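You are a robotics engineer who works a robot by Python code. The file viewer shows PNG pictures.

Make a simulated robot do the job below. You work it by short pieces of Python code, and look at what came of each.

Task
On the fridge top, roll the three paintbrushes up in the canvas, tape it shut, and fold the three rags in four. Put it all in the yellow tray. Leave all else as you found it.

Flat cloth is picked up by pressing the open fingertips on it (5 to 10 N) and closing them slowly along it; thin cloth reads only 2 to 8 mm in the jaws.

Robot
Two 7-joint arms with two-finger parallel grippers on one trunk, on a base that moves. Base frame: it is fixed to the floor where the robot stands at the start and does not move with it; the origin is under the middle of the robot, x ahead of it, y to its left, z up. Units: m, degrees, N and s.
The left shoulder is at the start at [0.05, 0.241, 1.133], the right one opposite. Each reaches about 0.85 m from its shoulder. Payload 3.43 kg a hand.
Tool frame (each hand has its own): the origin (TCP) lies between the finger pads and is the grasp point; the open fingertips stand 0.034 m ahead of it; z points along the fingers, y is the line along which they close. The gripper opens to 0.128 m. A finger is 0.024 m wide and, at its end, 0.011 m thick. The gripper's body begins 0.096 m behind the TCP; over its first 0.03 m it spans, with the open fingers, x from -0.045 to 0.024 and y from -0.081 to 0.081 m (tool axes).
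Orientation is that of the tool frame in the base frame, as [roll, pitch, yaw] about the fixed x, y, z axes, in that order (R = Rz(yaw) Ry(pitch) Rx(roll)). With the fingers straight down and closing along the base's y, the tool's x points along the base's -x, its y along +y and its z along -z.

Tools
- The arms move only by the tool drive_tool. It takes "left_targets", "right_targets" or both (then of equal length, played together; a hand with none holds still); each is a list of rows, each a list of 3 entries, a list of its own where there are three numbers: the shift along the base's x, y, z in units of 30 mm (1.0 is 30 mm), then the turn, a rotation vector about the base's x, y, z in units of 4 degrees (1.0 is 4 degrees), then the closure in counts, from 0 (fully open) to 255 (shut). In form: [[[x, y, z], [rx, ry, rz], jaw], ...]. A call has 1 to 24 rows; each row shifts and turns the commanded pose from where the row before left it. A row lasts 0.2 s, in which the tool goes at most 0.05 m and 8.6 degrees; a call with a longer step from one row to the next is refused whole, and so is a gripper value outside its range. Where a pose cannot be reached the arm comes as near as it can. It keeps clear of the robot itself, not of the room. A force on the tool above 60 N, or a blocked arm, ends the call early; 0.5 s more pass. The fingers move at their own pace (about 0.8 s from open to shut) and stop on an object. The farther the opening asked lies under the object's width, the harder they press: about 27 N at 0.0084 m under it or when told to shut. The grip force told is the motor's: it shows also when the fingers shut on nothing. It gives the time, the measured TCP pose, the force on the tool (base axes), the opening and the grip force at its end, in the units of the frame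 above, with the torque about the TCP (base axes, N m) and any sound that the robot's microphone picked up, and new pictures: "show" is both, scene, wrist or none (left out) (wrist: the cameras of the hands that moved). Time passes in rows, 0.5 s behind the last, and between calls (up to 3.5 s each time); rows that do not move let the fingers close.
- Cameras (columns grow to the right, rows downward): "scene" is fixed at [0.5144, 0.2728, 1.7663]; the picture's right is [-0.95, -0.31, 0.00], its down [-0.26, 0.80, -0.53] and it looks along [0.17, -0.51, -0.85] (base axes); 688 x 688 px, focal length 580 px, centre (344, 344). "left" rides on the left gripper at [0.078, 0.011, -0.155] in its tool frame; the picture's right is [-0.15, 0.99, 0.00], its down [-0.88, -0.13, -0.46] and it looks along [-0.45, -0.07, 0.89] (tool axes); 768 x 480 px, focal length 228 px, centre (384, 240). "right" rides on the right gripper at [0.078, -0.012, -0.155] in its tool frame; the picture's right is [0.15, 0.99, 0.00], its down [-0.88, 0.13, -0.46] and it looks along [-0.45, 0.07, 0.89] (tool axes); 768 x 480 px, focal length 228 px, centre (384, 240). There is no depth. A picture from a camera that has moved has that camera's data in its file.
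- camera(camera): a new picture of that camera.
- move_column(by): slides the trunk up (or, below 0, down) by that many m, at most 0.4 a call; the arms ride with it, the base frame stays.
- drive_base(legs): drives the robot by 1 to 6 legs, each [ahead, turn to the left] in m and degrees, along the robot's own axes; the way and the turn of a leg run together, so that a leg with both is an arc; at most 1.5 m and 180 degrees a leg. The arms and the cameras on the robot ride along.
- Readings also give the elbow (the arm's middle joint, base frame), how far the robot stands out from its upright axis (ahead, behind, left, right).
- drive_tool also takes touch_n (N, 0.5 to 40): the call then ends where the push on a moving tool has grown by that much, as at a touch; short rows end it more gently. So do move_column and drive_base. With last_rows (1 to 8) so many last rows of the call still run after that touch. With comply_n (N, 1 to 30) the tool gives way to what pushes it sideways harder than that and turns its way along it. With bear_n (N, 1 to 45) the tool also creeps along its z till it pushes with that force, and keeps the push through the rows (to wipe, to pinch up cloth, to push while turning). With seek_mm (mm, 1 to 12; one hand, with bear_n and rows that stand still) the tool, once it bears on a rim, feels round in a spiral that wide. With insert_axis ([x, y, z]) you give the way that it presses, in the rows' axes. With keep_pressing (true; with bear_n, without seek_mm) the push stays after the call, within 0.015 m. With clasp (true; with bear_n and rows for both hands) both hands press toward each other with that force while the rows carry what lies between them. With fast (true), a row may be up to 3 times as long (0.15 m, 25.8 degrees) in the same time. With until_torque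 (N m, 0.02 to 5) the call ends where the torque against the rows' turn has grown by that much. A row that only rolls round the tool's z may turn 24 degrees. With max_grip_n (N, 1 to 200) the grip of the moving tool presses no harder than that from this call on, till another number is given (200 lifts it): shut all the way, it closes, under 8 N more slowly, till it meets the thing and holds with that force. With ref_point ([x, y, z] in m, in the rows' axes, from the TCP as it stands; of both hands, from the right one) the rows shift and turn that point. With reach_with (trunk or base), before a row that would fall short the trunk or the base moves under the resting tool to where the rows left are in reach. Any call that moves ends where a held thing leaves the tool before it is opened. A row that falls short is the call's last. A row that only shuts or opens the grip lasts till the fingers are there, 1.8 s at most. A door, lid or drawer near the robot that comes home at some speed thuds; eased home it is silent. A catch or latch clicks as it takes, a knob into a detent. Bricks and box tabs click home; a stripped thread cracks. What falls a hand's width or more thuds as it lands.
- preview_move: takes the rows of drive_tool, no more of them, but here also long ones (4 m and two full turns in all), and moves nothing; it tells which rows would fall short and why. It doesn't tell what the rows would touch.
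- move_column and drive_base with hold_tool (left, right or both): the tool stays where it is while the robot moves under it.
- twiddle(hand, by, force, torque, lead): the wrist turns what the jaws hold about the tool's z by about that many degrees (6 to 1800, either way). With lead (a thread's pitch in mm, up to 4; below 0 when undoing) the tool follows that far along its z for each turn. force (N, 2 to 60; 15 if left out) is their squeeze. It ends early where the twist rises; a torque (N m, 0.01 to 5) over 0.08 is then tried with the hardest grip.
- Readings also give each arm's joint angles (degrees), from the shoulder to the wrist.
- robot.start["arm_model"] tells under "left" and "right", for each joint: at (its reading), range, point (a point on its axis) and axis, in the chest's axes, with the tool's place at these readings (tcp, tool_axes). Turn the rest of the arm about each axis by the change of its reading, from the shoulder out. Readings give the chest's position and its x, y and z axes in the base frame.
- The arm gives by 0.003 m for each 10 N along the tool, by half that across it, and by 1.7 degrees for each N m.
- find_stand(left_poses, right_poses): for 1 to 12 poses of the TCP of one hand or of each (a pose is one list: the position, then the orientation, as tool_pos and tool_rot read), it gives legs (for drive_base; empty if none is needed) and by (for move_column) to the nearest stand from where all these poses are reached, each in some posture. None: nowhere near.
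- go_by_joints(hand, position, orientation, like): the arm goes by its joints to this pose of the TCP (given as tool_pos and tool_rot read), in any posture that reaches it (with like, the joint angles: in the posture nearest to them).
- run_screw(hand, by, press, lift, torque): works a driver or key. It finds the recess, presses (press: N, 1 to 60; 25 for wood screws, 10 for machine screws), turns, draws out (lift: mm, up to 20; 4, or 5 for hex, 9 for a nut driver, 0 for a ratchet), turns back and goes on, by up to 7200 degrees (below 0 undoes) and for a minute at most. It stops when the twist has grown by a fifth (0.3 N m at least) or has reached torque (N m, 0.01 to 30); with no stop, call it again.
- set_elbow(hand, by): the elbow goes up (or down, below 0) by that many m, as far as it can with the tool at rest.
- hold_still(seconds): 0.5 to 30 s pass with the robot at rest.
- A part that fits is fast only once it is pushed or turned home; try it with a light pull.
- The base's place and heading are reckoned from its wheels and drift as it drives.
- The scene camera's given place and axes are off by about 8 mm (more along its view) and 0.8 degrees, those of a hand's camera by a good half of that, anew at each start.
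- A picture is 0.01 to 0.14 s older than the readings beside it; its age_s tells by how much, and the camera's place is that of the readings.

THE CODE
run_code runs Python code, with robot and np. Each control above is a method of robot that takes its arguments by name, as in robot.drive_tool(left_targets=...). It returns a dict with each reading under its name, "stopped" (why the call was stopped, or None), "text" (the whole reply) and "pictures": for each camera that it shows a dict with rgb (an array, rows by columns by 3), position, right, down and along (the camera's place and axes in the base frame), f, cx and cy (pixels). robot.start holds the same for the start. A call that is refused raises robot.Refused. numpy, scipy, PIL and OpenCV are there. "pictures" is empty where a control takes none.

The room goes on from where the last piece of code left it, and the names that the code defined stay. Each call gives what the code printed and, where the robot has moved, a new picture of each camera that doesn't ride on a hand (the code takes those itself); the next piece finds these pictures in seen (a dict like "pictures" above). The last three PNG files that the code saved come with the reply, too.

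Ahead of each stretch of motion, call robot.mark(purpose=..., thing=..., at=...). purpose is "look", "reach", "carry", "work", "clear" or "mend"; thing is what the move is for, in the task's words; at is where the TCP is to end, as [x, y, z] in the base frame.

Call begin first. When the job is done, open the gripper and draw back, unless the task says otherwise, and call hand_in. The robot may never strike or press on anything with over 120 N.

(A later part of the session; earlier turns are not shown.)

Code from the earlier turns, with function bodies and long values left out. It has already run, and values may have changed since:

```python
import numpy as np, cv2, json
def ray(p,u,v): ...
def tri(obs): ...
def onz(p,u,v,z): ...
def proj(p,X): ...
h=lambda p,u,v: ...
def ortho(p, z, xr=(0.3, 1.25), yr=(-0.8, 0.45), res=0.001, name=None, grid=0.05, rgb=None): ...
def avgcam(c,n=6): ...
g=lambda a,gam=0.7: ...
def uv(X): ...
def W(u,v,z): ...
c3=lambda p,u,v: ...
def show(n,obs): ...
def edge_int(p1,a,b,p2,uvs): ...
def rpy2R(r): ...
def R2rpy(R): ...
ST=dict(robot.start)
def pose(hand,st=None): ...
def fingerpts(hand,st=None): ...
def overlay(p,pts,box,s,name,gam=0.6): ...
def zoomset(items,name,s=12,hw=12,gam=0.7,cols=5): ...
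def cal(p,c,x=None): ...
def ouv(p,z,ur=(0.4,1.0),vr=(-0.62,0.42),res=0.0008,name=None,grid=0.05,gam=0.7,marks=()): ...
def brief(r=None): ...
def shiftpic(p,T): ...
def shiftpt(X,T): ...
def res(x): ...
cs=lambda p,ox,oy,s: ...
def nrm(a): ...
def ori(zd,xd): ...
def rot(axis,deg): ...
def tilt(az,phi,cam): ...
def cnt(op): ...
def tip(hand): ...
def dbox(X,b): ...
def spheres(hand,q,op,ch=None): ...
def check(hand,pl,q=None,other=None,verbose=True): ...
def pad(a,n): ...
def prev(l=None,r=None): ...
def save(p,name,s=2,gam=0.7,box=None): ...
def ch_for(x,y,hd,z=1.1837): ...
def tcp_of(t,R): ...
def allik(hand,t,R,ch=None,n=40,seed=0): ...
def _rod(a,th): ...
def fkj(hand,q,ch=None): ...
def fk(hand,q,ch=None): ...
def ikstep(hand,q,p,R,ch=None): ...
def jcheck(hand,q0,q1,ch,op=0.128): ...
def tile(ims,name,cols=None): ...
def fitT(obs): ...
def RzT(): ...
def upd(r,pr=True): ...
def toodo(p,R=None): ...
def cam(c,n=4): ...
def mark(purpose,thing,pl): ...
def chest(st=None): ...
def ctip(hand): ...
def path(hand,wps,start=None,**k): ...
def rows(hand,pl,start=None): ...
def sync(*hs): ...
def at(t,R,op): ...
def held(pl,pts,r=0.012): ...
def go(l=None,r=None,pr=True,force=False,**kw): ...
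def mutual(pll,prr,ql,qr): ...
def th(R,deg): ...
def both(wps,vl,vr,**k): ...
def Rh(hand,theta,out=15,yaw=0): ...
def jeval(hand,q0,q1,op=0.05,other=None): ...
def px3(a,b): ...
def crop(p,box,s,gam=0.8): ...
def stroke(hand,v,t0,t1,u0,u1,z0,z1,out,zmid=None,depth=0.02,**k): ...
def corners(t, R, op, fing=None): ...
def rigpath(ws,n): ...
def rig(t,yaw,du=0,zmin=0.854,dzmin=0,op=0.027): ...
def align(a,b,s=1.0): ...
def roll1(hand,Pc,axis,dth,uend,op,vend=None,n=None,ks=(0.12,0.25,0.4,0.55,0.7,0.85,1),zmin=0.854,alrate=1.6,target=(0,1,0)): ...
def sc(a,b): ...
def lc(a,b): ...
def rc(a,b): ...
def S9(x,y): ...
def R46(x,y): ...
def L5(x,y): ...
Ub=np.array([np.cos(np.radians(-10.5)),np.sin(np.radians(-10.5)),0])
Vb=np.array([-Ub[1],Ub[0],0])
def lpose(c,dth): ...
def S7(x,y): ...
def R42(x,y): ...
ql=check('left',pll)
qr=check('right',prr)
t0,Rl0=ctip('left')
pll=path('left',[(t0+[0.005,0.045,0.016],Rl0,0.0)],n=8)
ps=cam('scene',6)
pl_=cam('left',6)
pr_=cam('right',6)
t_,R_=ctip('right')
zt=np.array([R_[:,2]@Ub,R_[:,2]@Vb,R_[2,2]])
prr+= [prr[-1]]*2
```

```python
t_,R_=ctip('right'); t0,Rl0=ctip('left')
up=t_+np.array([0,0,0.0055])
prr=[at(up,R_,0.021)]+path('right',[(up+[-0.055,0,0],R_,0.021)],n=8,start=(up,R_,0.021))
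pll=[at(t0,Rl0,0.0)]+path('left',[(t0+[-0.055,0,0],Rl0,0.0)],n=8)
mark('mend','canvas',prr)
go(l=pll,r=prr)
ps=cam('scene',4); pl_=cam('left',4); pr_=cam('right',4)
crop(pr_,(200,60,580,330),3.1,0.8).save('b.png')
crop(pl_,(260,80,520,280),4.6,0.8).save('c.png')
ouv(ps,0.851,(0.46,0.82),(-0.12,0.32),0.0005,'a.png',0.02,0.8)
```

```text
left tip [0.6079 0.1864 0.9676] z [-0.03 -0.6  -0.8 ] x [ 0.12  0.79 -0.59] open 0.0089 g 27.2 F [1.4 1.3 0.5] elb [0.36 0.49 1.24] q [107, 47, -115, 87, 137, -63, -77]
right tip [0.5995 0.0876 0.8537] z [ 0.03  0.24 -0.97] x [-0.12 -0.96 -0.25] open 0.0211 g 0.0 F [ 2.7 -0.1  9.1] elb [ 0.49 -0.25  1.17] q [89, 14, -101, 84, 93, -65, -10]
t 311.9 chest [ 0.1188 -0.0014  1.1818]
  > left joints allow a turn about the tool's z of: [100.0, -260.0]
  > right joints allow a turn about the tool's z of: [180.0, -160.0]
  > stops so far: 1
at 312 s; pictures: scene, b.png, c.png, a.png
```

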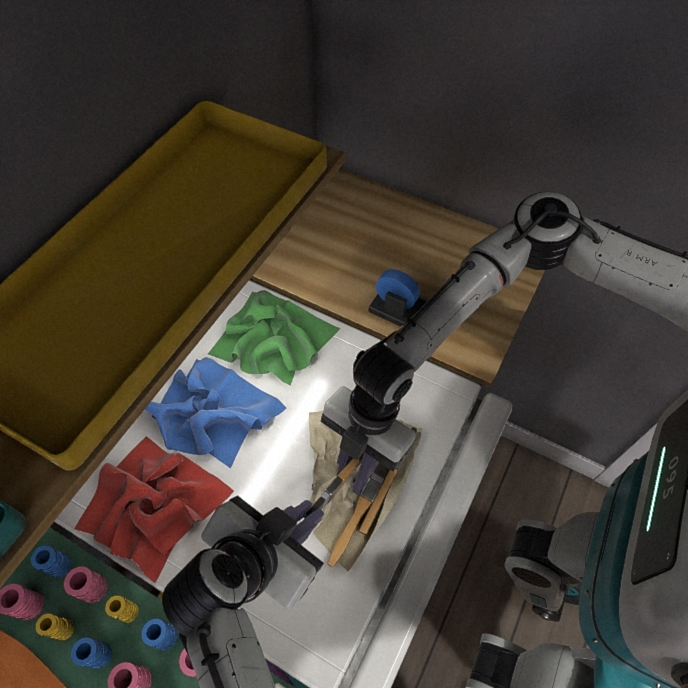

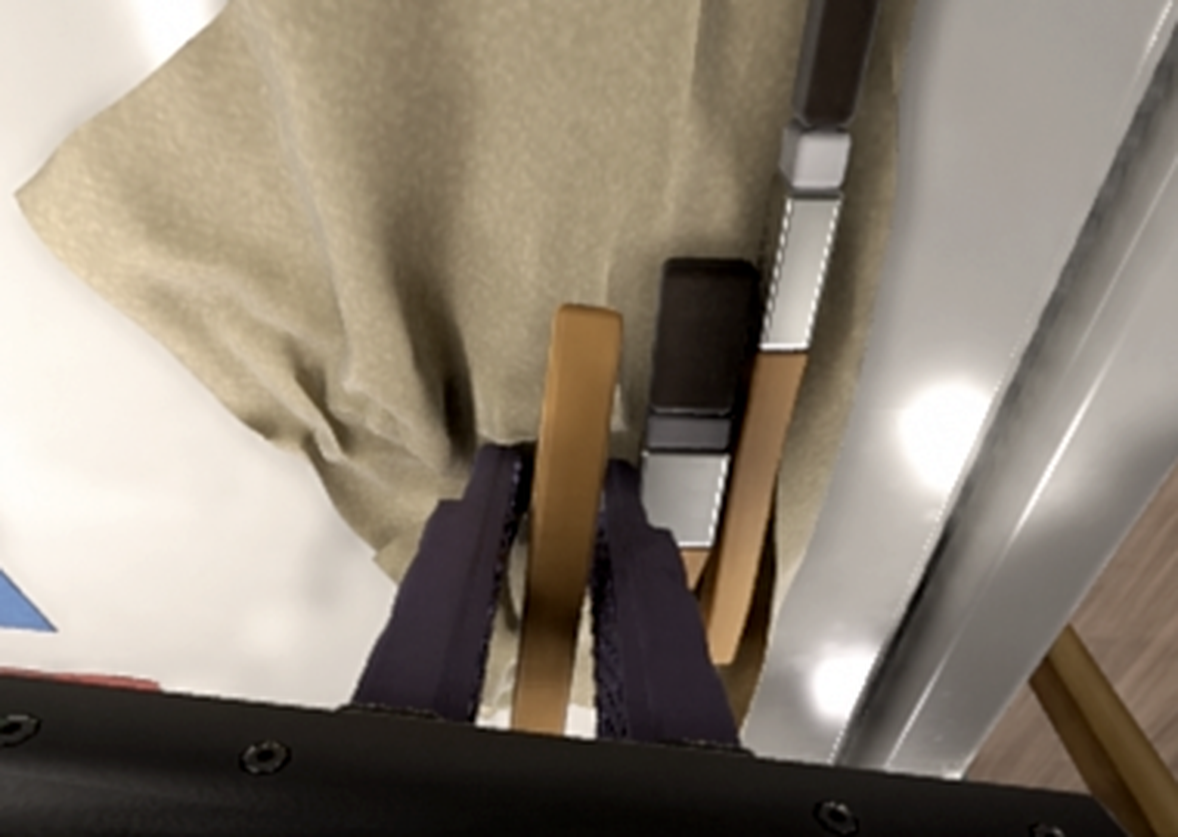

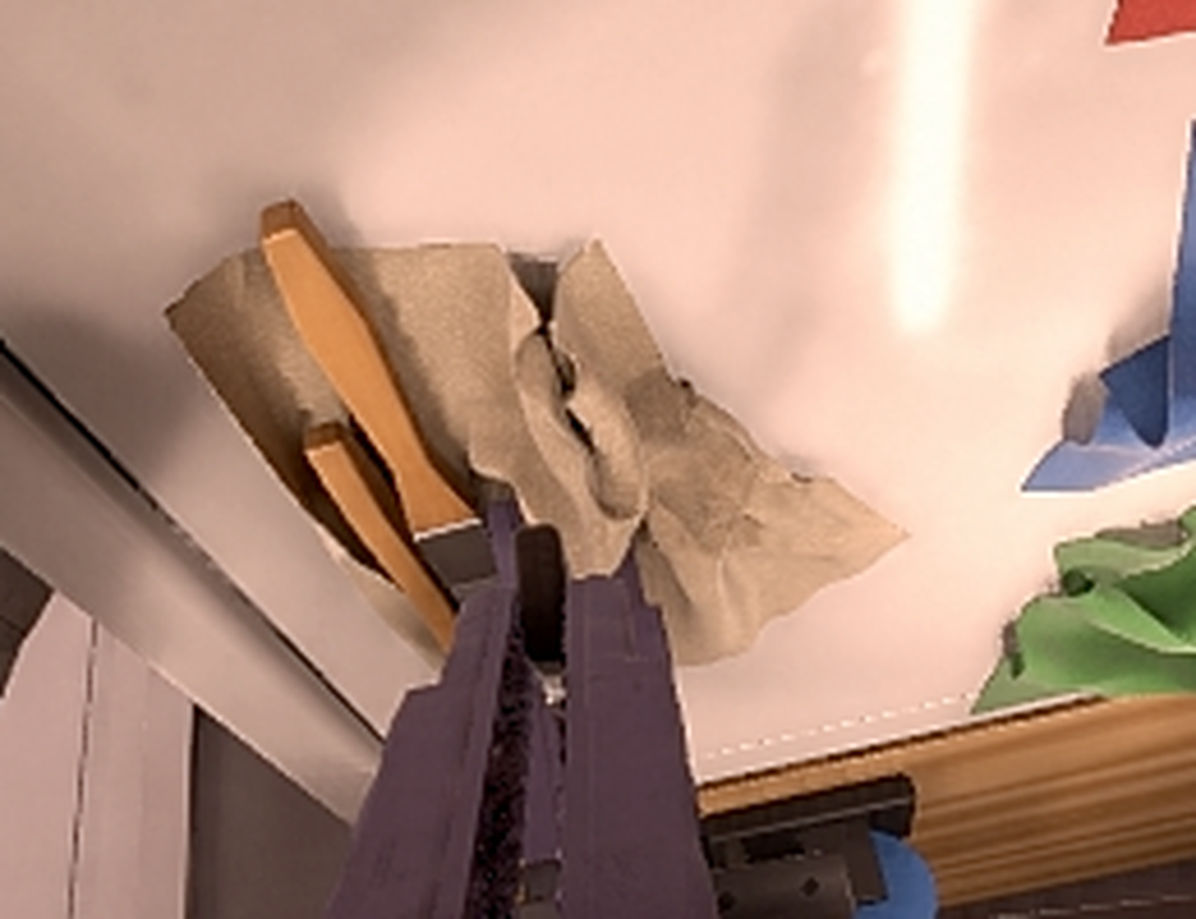

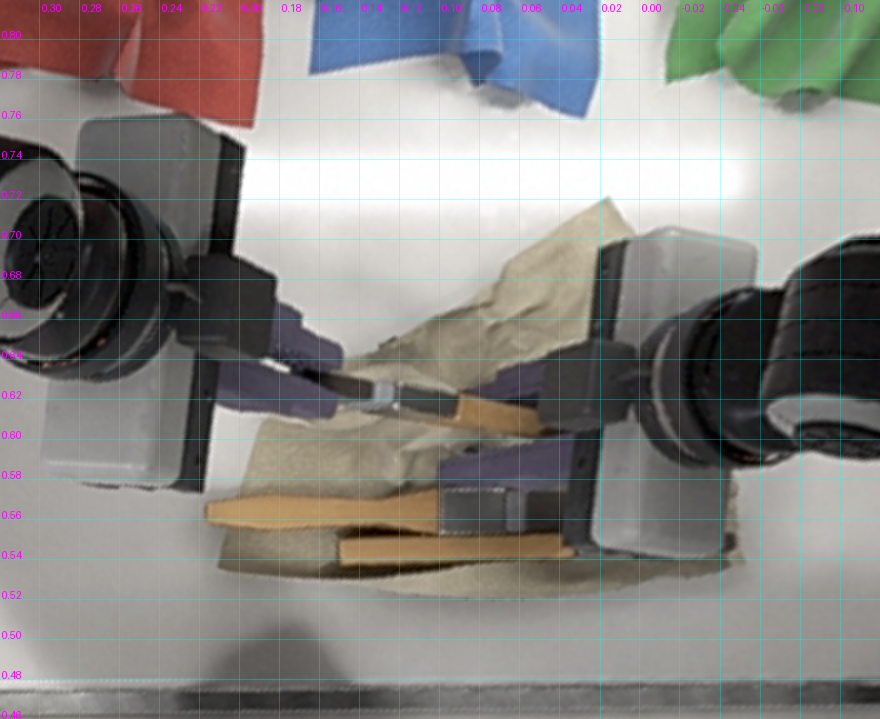

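```python
sync('right')   # true aim lies ~4 mm deeper
t_,R_=ctip('right'); t0,Rl0=ctip('left')
Rr6=Rh('right',10,18,0)
prr=path('right',[(t_+[0,-0.004,0.022],R_,0.021),(np.array([0.600,0.00,0.905]),Rr6,0.021),(np.array([0.675,-0.04,0.93]),Rr6,0.0)],n=14)
Rg3=Rh('left',3,40,0)
d1=np.array([0.589,0.154,0.925]); d2=np.array([0.589,0.168,0.873])
pll=[at(t0,Rl0,0.0)]*6+path('left',[(d1,Rg3,0.0)],n=6)+path('left',[(d2,Rg3,0.0)],n=8,start=(d1,Rg3,0.0))
prr=prr+[prr[-1]]*(len(pll)-len(prr))
ql=check('left',pll); qr=check('right',prr); mutual(pll,prr,ql,qr)
mark('mend','wide paintbrush',pll)
go(l=pll,r=prr,max_grip_n=10)
ps=cam('scene',4); pl_=cam('left',4); pr_=cam('right',4)
crop(pr_,(200,60,580,330),3.1,0.8).save('b.png')
crop(pl_,(260,80,520,280),4.6,0.8).save('c.png')
ouv(ps,0.851,(0.46,0.82),(-0.12,0.32),0.0005,'a.png',0.02,0.8)
```

```text
left 20 rows err 0.0001 q_end [96, 50, -118, 94, 134, -45, -76] elb [0.35 0.5  1.2 ] wrist [0.58 0.34 1.08]
   near: {'pegs': (0.032, 'cam', 19), 'roll': (0.023, 'fing', 19)}
right 20 rows err 0.0001 q_end [96, 35, -98, 90, 96, -65, -34] elb [ 0.45 -0.37  1.21] wrist [ 0.63 -0.12  1.18]
   near: {'roll': (0.023, 'fing', 0)}
   mutual (0.118, 'fing', 'body', 0)
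left tip [0.5838 0.1644 0.8756] z [ 0.03 -0.65 -0.76] x [ 0.04  0.76 -0.65] open 0.0095 g 10.8 F [-1.   0.6  4. ] elb [0.35 0.5  1.19] q [95, 51, -116, 95, 133, -45, -75]
right tip [ 0.6739 -0.0414  0.9262] z [ 0.16  0.3  -0.94] x [ 0.05 -0.95 -0.3 ] open 0.0 g 21.1 F [-2.   0.1  1.7] elb [ 0.45 -0.36  1.2 ] q [95, 35, -98, 90, 96, -65, -34]
t 316.2 chest [ 0.1192 -0.0014  1.1835]
  > left joints allow a turn about the tool's z of: [100.0, -260.0]
  > right joints allow a turn about the tool's z of: [210.0, -130.0]
  > stops so far: 1
at 316 s; pictures: scene, b.png, c.png, a.png
```

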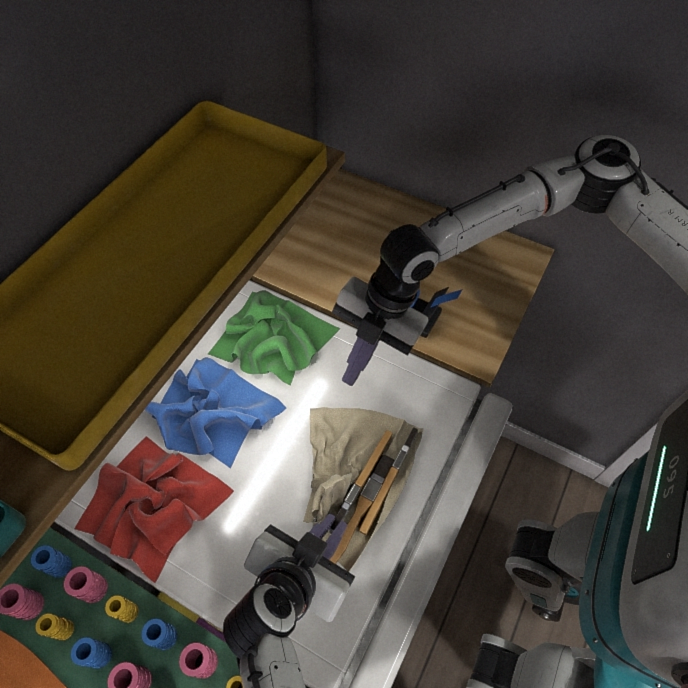

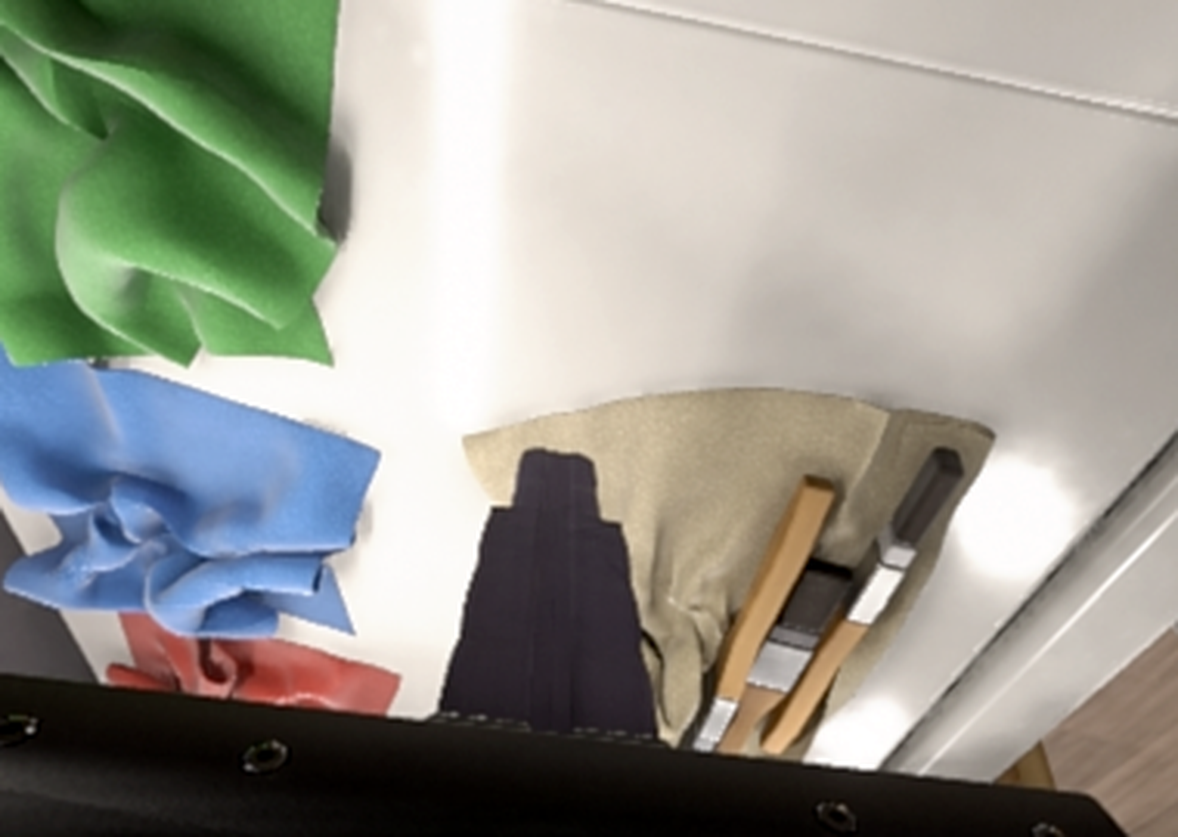

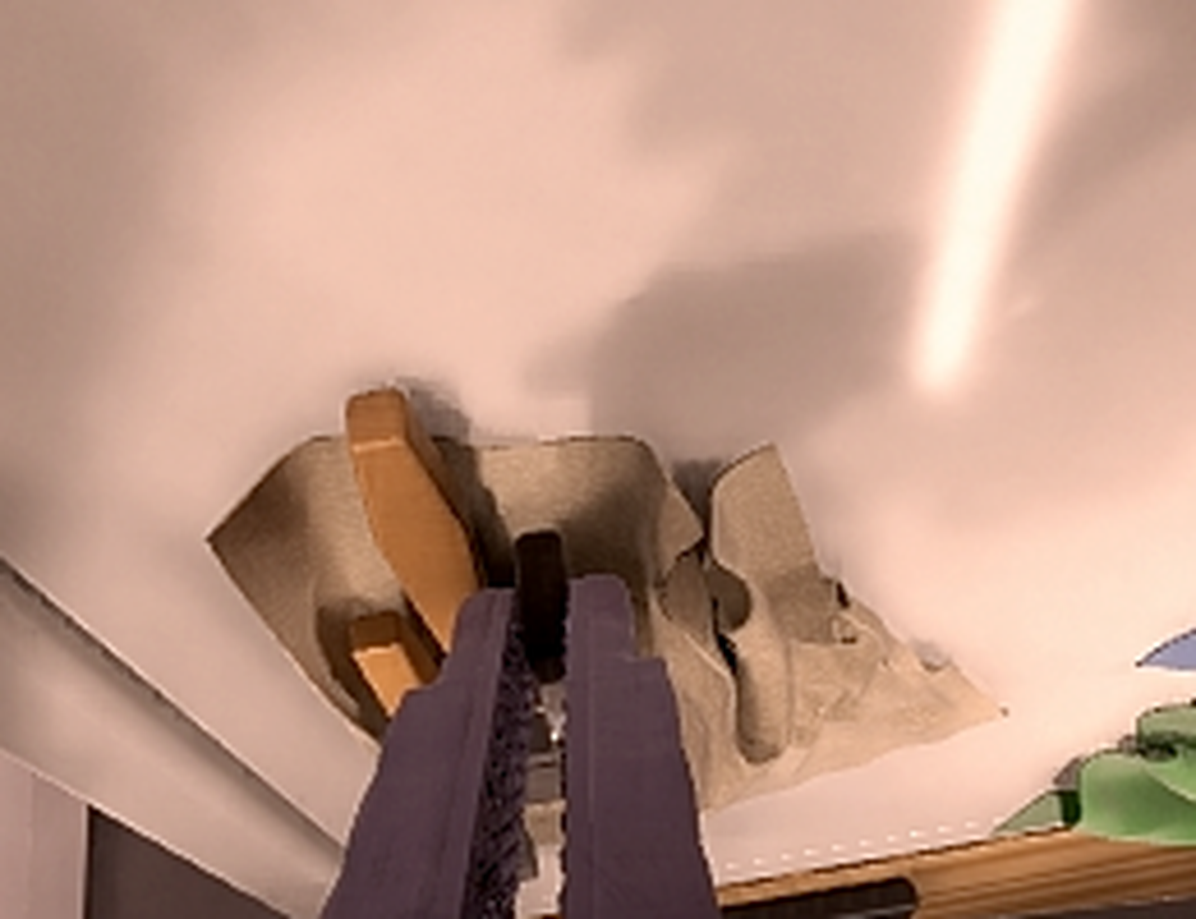

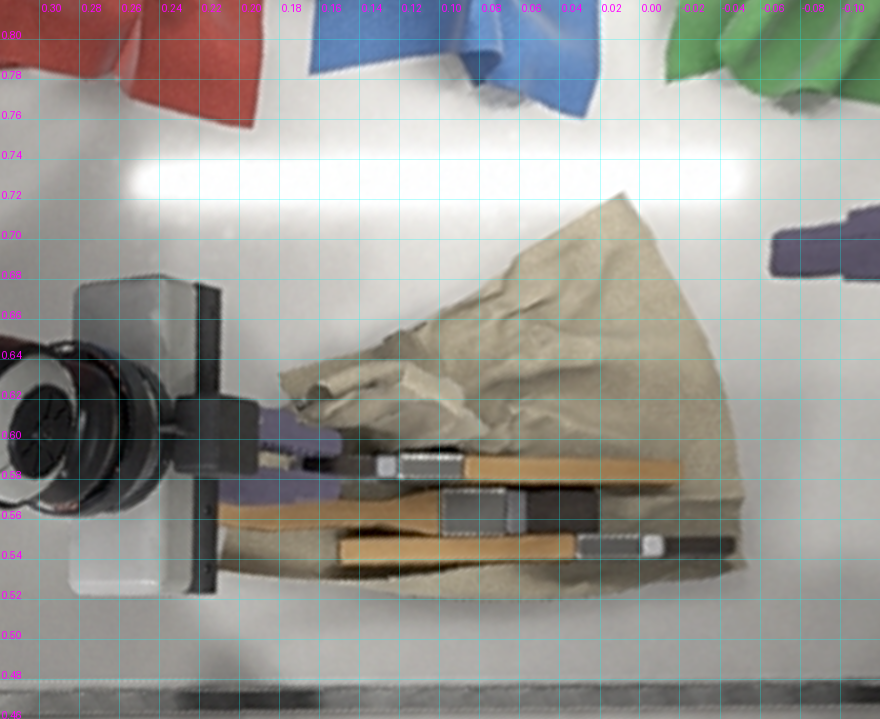

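```python
def P(p,x0,y0,s,x,y): return (p,x0+x/s-.5,y0+y/s-.5)
def onuv(o,z=0.849): return np.round(uv(onz(o[0],o[1],o[2],z)),4)
print('FL',onuv(P(pl_,260,80,4.6,773,447)),'FR',onuv(P(pr_,200,60,3.1,465,437)))
print('NR',onuv(P(pr_,200,60,3.1,993,432)))
crop(pl_,(390,160,490,260),10,0.7).save('a.png')
crop(ps,(295,400,385,550),7,0.7).save('b.png')
```

```text
FL [0.6325 0.1763 0.849 ] FR [0.7254 0.0068 0.849 ]
NR [ 0.5378 -0.0499  0.849 ]
at 316 s; pictures: a.png, b.png
```

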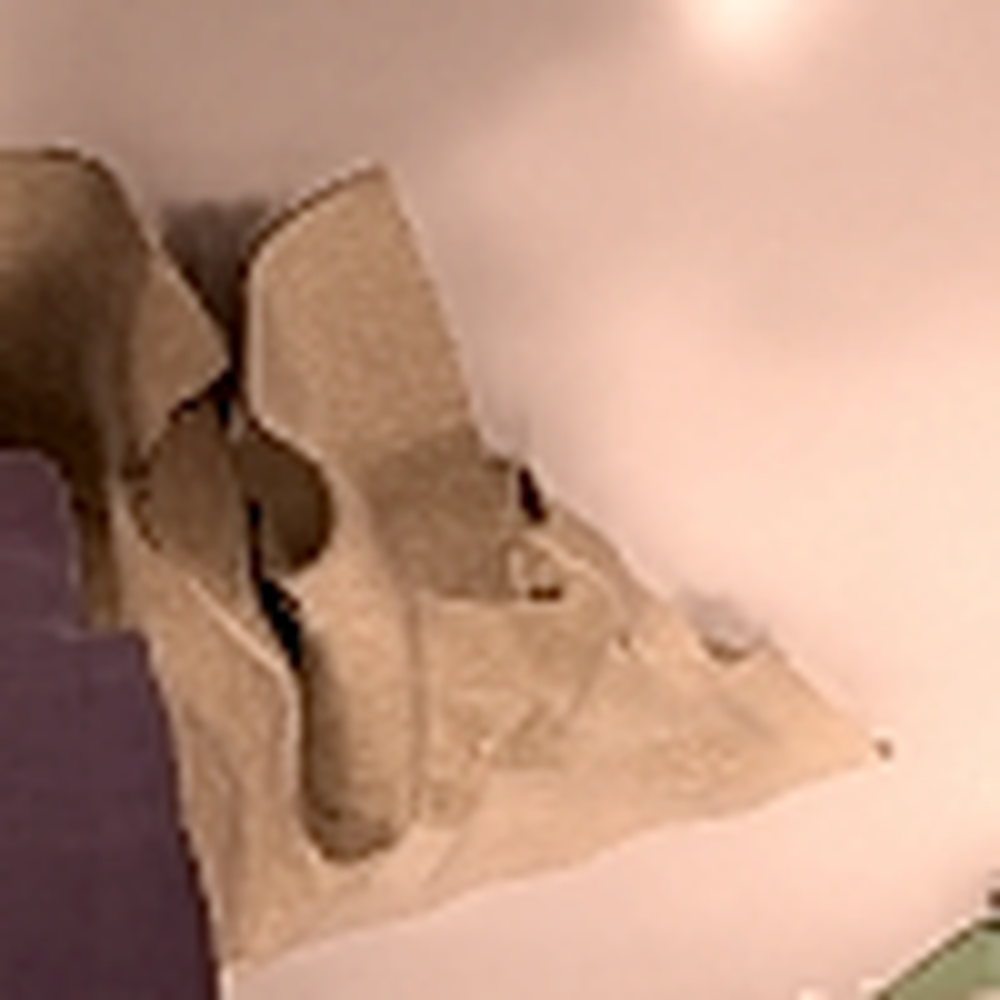

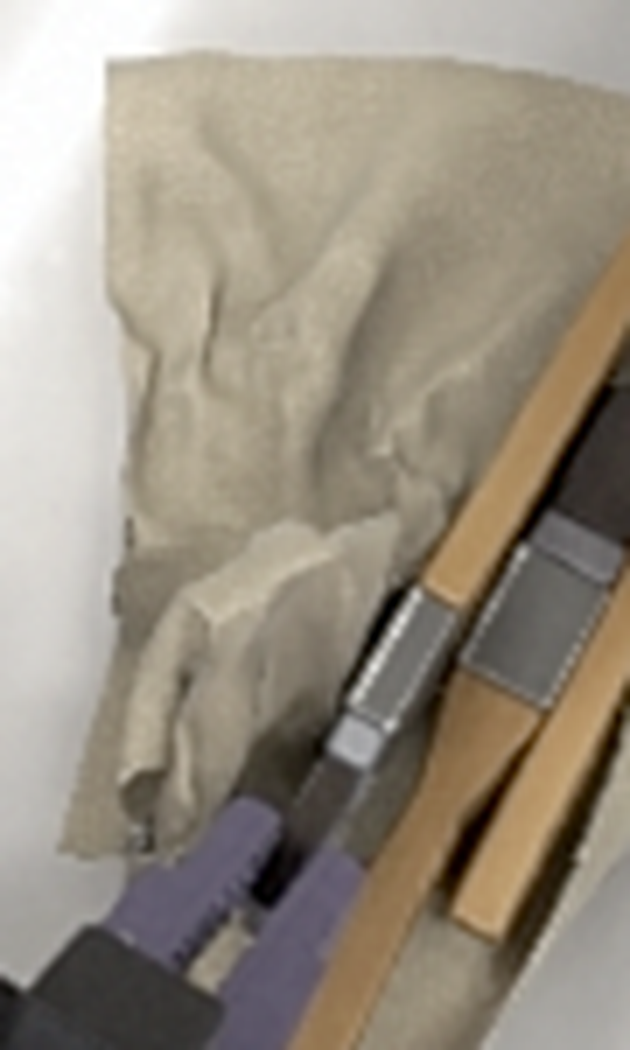

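```python
sync('left','right')
t0,Rl0=ctip('left'); t_,R_=ctip('right')
RlF=Rh('left',8,15,0); RrF=Rh('right',10,15,0)
cl=np.array([0.637,0.155,0.8575]); cr=np.array([0.719,0.021,0.8578])
pll=[at(t0,Rl0,0.020)]+path('left',[(t0+[0,0.016,0.024],Rl0,0.020),(np.array([0.622,0.178,0.915]),Rh('left',6,24,0),0.008),(cl+[0.012,0.006,0.025],RlF,0.0),(cl,RlF,0.0)],n=15,start=(t0,Rl0,0.02))
prr=path('right',[(cr+[0,-0.004,0.022],RrF,0.0),(cr,RrF,0.0)],n=10)
prr=[at(t_,R_,0.0)]*6+prr
ql=check('left',pll); qr=check('right',prr); mutual(pll,prr,ql,qr)
mark('mend','canvas',pll)
go(l=pll,r=prr,max_grip_n=200)
ps=cam('scene',4); pl_=cam('left',4); pr_=cam('right',4)
crop(pr_,(250,100,530,300),4.2,0.8).save('b.png')
crop(pl_,(260,110,520,310),4.6,0.8).save('c.png')
```

```text
left 16 rows err 0.0001 q_end [107, 29, -128, 92, 112, -45, -44] elb [0.41 0.42 1.25] wrist [0.6  0.22 1.12]
   near: {'pegs': (0.034, 'cam', 0), 'roll': (0.019, 'fing', 15)}
right 16 rows err 0.0002 q_end [88, 18, -100, 69, 93, -61, -37] elb [ 0.49 -0.28  1.17] wrist [ 0.67 -0.05  1.11]
   near: {'rags': (0.034, 'fing', 15), 'roll': (0.034, 'fing', 15)}
   mutual (0.137, 'body', 'body', 14)
left tip [0.6367 0.1549 0.857 ] z [ 0.14 -0.26 -0.96] x [ 0.04  0.97 -0.26] open 0.0 g 21.1 F [-0.4  0.4  2.5] elb [0.41 0.42 1.25] q [105, 30, -125, 92, 108, -47, -43]
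right tip [0.7189 0.0219 0.8579] z [ 0.17  0.27 -0.95] x [ 0.04 -0.96 -0.26] open 0.0 g 21.3 F [-1.4 -0.9  1.8] elb [ 0.49 -0.28  1.17] q [88, 18, -100, 69, 94, -61, -37]
t 320.0 chest [ 0.1192 -0.0015  1.1831]
  > left joints allow a turn about the tool's z of: [130.0, -230.0]
  > right joints allow a turn about the tool's z of: [210.0, -130.0]
  > stops so far: 1
at 320 s; pictures: scene, b.png, c.png
```

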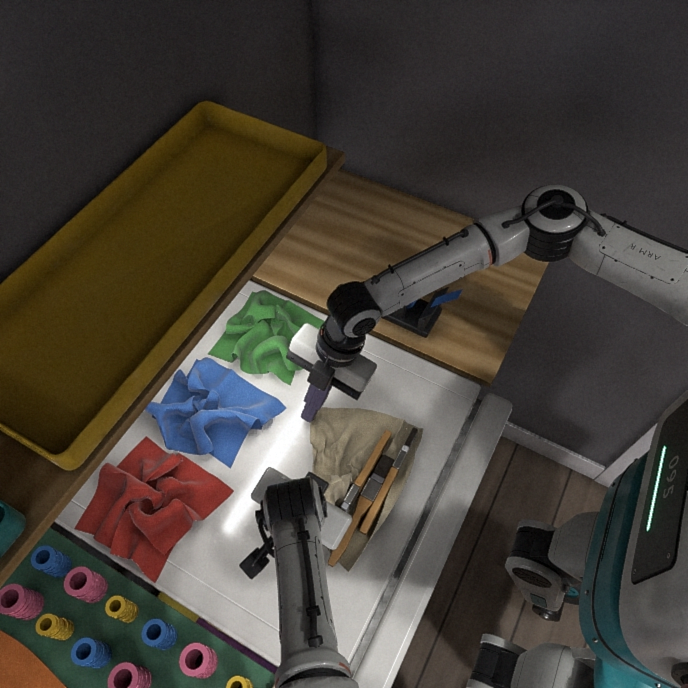

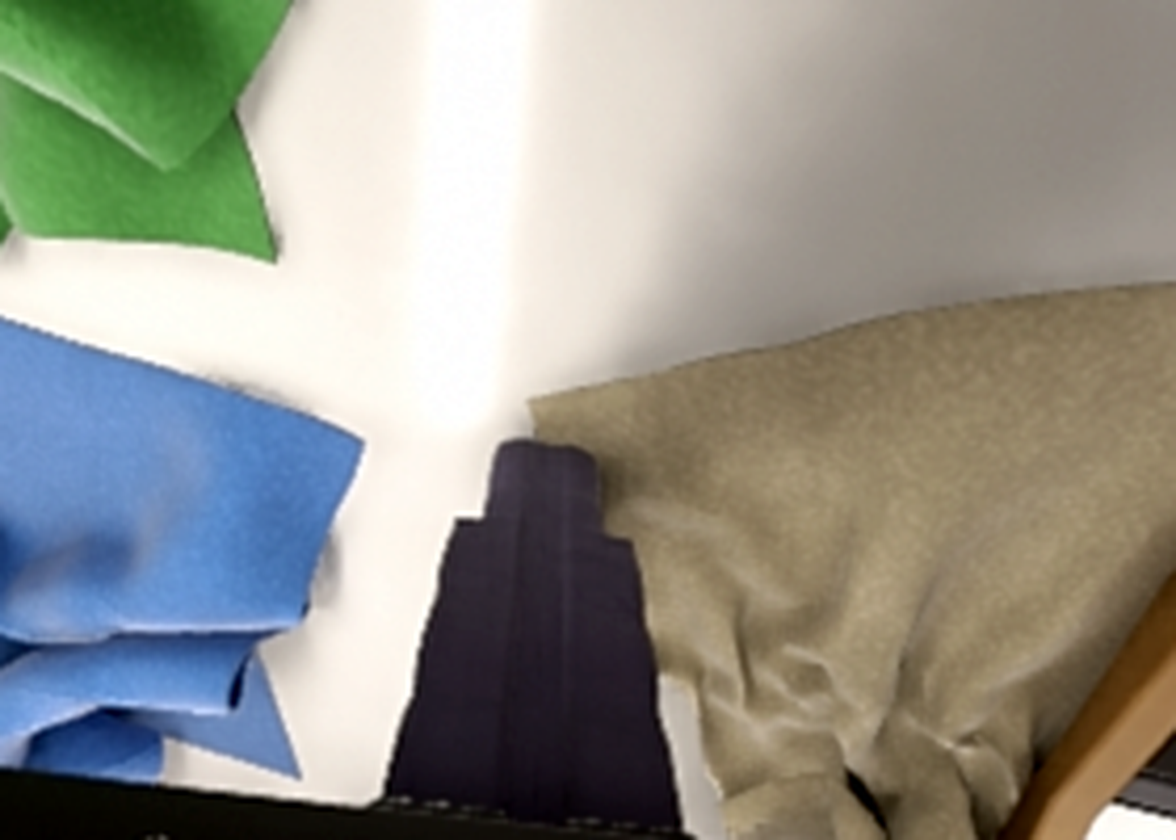

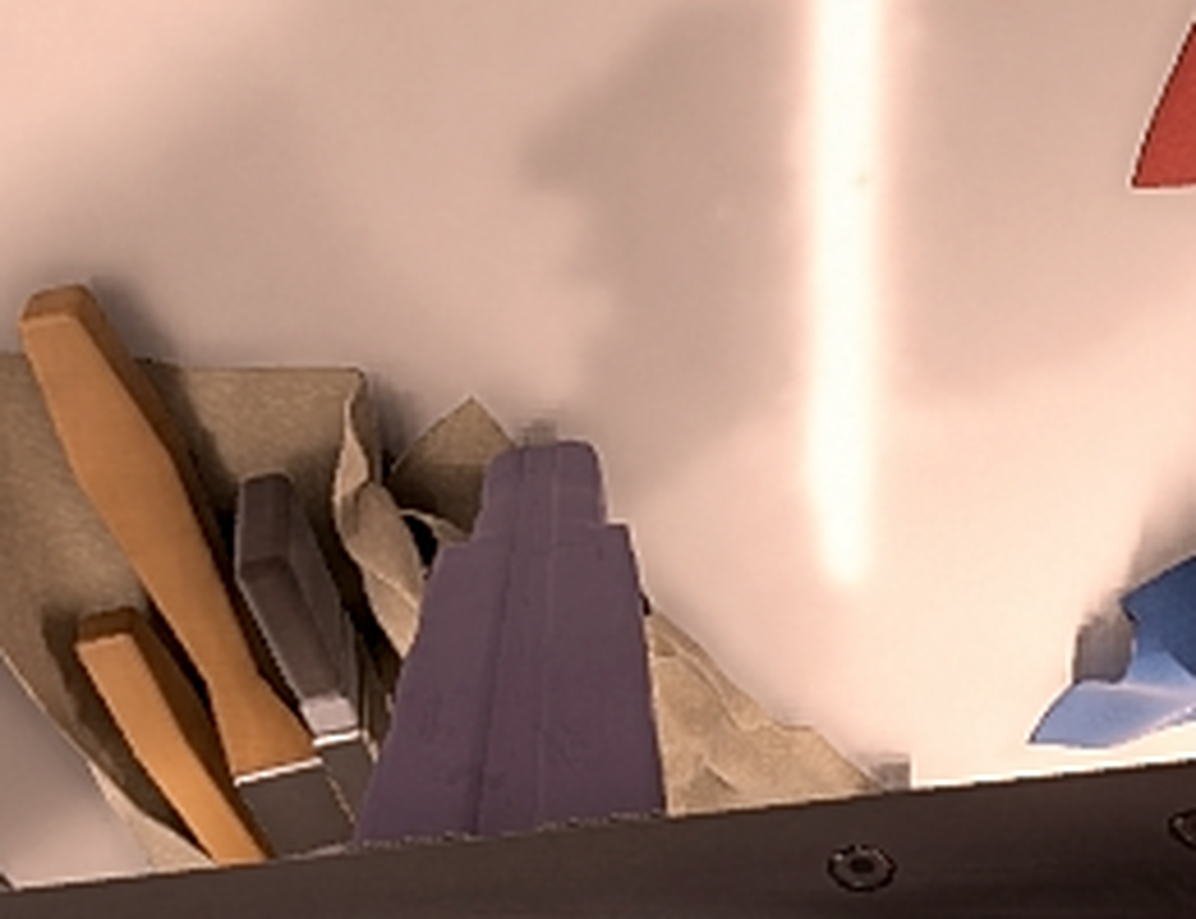

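```python
cl2=np.array([0.631,0.157,0.8525]); cr2=np.array([0.719,0.021,0.853])
pll=[at(np.array([0.631,0.156,0.857]),RlF,0.0),at(cl2,RlF,0.0)]; prr=[at(cr,RrF,0.0),at(cr2,RrF,0.0)]
el=np.array([0.732,0.192,0.8525]); er=np.array([0.733,-0.029,0.853])
pll+=path('left',[(el,RlF,0.0)],n=14,start=(cl2,RlF,0.0))
prr+=path('right',[(er,RrF,0.0)],n=14,start=(cr2,RrF,0.0))
ql=check('left',pll); qr=check('right',prr); mutual(pll,prr,ql,qr)
mark('mend','canvas',pll)
go(l=pll,r=prr)
ps=cam('scene',4); pl_=cam('left',4); pr_=cam('right',4)
crop(pr_,(250,60,650,330),3,0.8).save('b.png')
crop(pl_,(120,60,520,330),3,0.8).save('c.png')
ouv(ps,0.851,(0.46,0.82),(-0.12,0.32),0.0005,'a.png',0.02,0.8)
```

```text
left 16 rows err 0.0002 q_end [96, 23, -118, 60, 120, -57, -66] elb [0.44 0.39 1.2 ] wrist [0.7  0.26 1.11]
   near: {'rags': (0.019, 'fing', 15), 'roll': (0.014, 'fing', 8)}
right 16 rows err 0.0 q_end [88, 24, -100, 69, 95, -61, -44] elb [ 0.48 -0.31  1.17] wrist [ 0.69 -0.1   1.11]
   near: {'rags': (0.02, 'fing', 14), 'roll': (0.031, 'fing', 1)}
   mutual (0.139, 'body', 'body', 0)
left tip [0.7318 0.1915 0.8548] z [ 0.14 -0.26 -0.95] x [ 0.04  0.96 -0.26] open 0.0 g 21.1 F [-2.2 -0.7  5.2] elb [0.44 0.39 1.2 ] q [95, 24, -116, 61, 118, -58, -66]
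right tip [ 0.7331 -0.0272  0.8555] z [ 0.17  0.27 -0.95] x [ 0.04 -0.96 -0.27] open 0.0 g 21.5 F [-0.9  0.6  4.3] elb [ 0.48 -0.31  1.16] q [87, 24, -99, 69, 94, -62, -44]
t 323.5 chest [ 0.1185 -0.0015  1.1827]
  > left joints allow a turn about the tool's z of: [110.0, -250.0]
  > right joints allow a turn about the tool's z of: [220.0, -120.0]
  > stops so far: 1
at 323 s; pictures: scene, b.png, c.png, a.png
```

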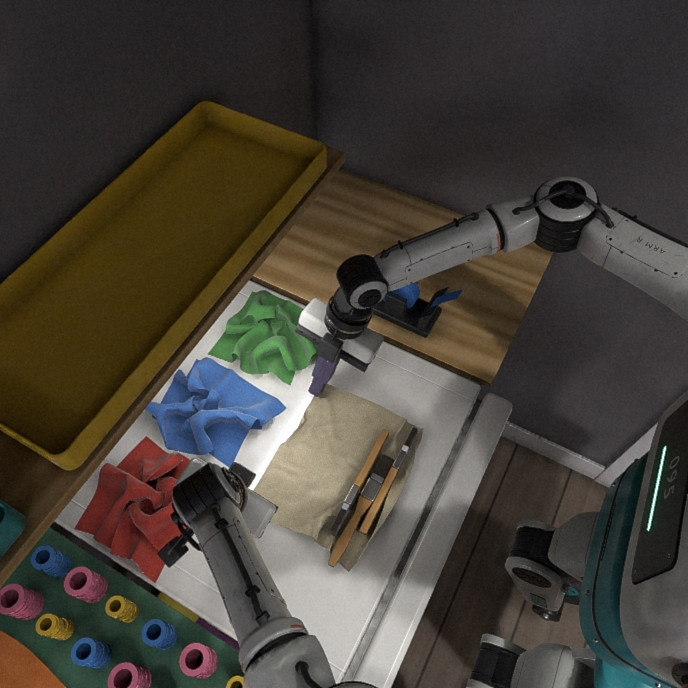

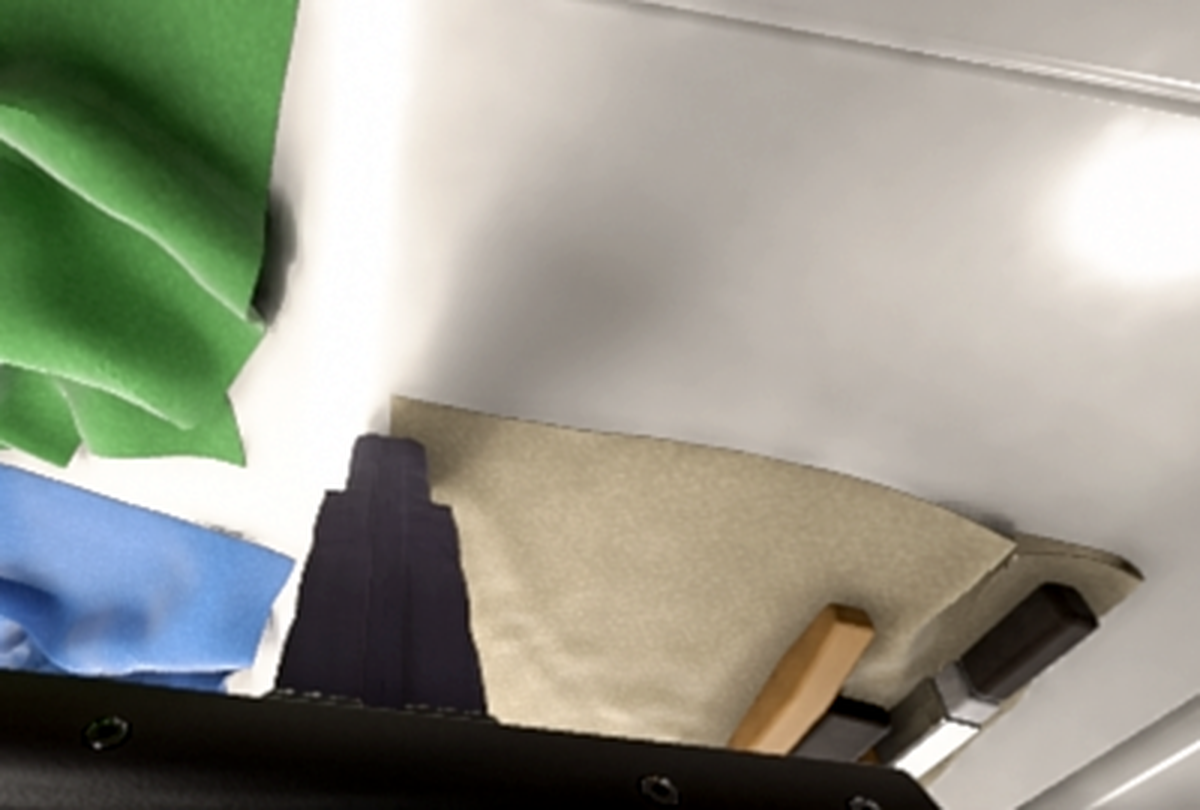

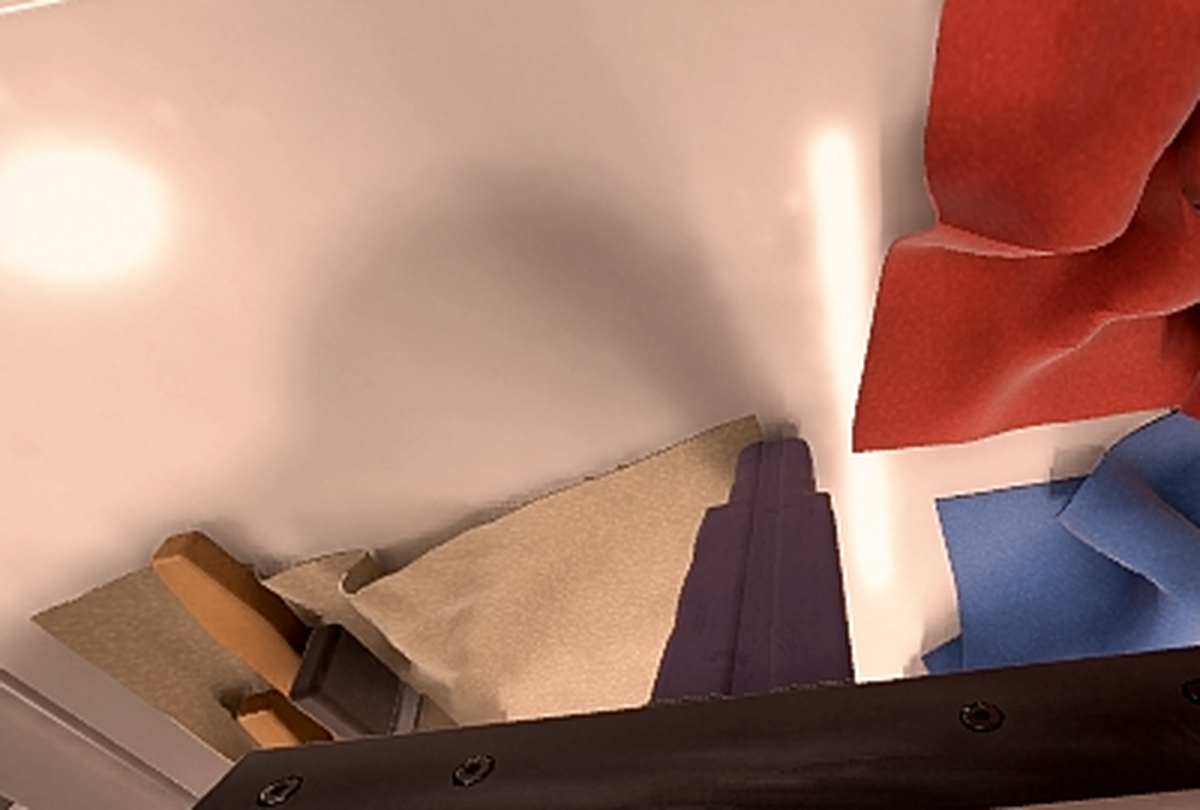

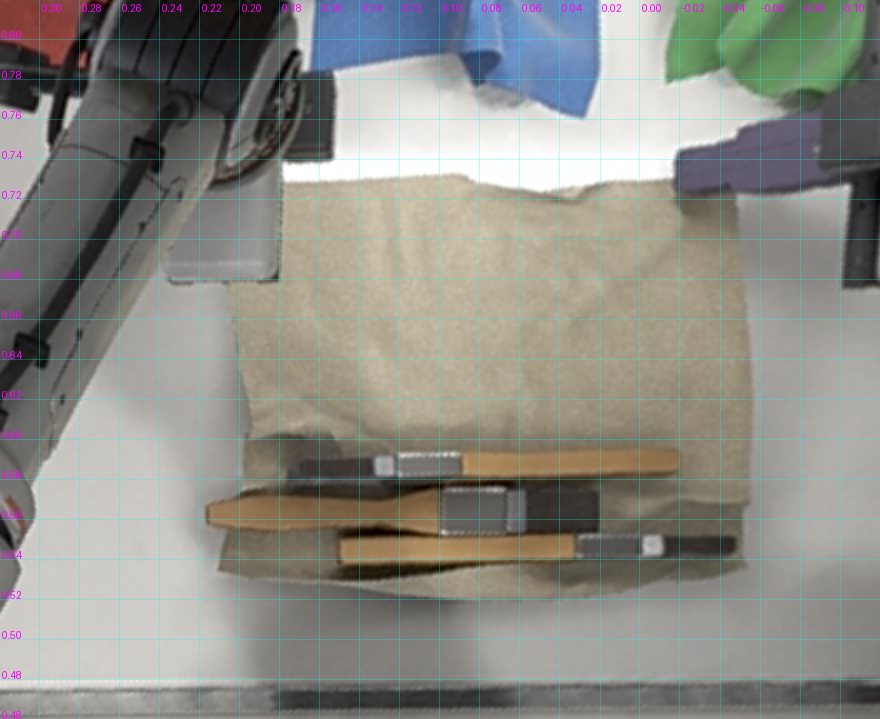

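```python
RlG=Rh('left',0,20,0); RrG=Rh('right',0,20,0)
t0,Rl0=ctip('left'); t_,R_=ctip('right')
pl1=np.array([0.586,0.112,0.905]); pr1=np.array([0.545,0.006,0.900])
pll=path('left',[(t0+[-0.002,0,0.025],RlF,0.0),(np.array([0.64,0.14,0.915]),RlG,0.026),(pl1,RlG,0.026)],n=12)
prr=path('right',[(t_+[-0.002,0,0.025],RrF,0.0),(np.array([0.61,-0.01,0.912]),RrG,0.026),(pr1,RrG,0.026)],n=12)
ql=check('left',pll); qr=check('right',prr); mutual(pll,prr,ql,qr)
mark('reach','paintbrushes',pll)
go(l=pll,r=prr)
ps=cam('scene',4); pl_=cam('left',6); pr_=cam('right',6)
crop(pr_,(270,90,510,290),5,0.8).save('b.png')
crop(pl_,(260,60,520,290),4.6,0.8).save('c.png')
ouv(ps,0.851,(0.46,0.82),(-0.12,0.32),0.0005,'a.png',0.02,0.8)
```

```text
left 12 rows err 0.0001 q_end [107, 32, -118, 96, 117, -55, -41] elb [0.41 0.43 1.25] wrist [0.59 0.2  1.16]
   near: {'shelf': (0.046, 'wrist', 2), 'rags': (0.025, 'fing', 0), 'roll': (0.047, 'fing', 0)}
right 12 rows err 0.0001 q_end [93, 36, -98, 109, 95, -63, -16] elb [ 0.45 -0.37  1.19] wrist [ 0.54 -0.09  1.15]
   near: {'rags': (0.027, 'fing', 0), 'roll': (0.047, 'fing', 0)}
   mutual (0.122, 'fing', 'fing', 11)
left tip [0.5858 0.1115 0.9046] z [ 0.   -0.34 -0.94] x [ 0.    0.94 -0.34] open 0.0262 g 0.2 F [ 0.8  0.9 -0.1] elb [0.41 0.43 1.26] q [108, 31, -119, 96, 118, -54, -42]
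right tip [0.5444 0.0067 0.9003] z [ 0.    0.34 -0.94] x [-0.   -0.94 -0.34] open 0.026 g 0.1 F [-0.9 -1.9  0.3] elb [ 0.45 -0.37  1.19] q [93, 36, -99, 109, 95, -63, -16]
t 326.2 chest [ 0.1192 -0.0015  1.1829]
  > left joints allow a turn about the tool's z of: [130.0, -230.0]
  > right joints allow a turn about the tool's z of: [190.0, -150.0]
  > stops so far: 1
at 326 s; pictures: scene, b.png, c.png, a.png
```

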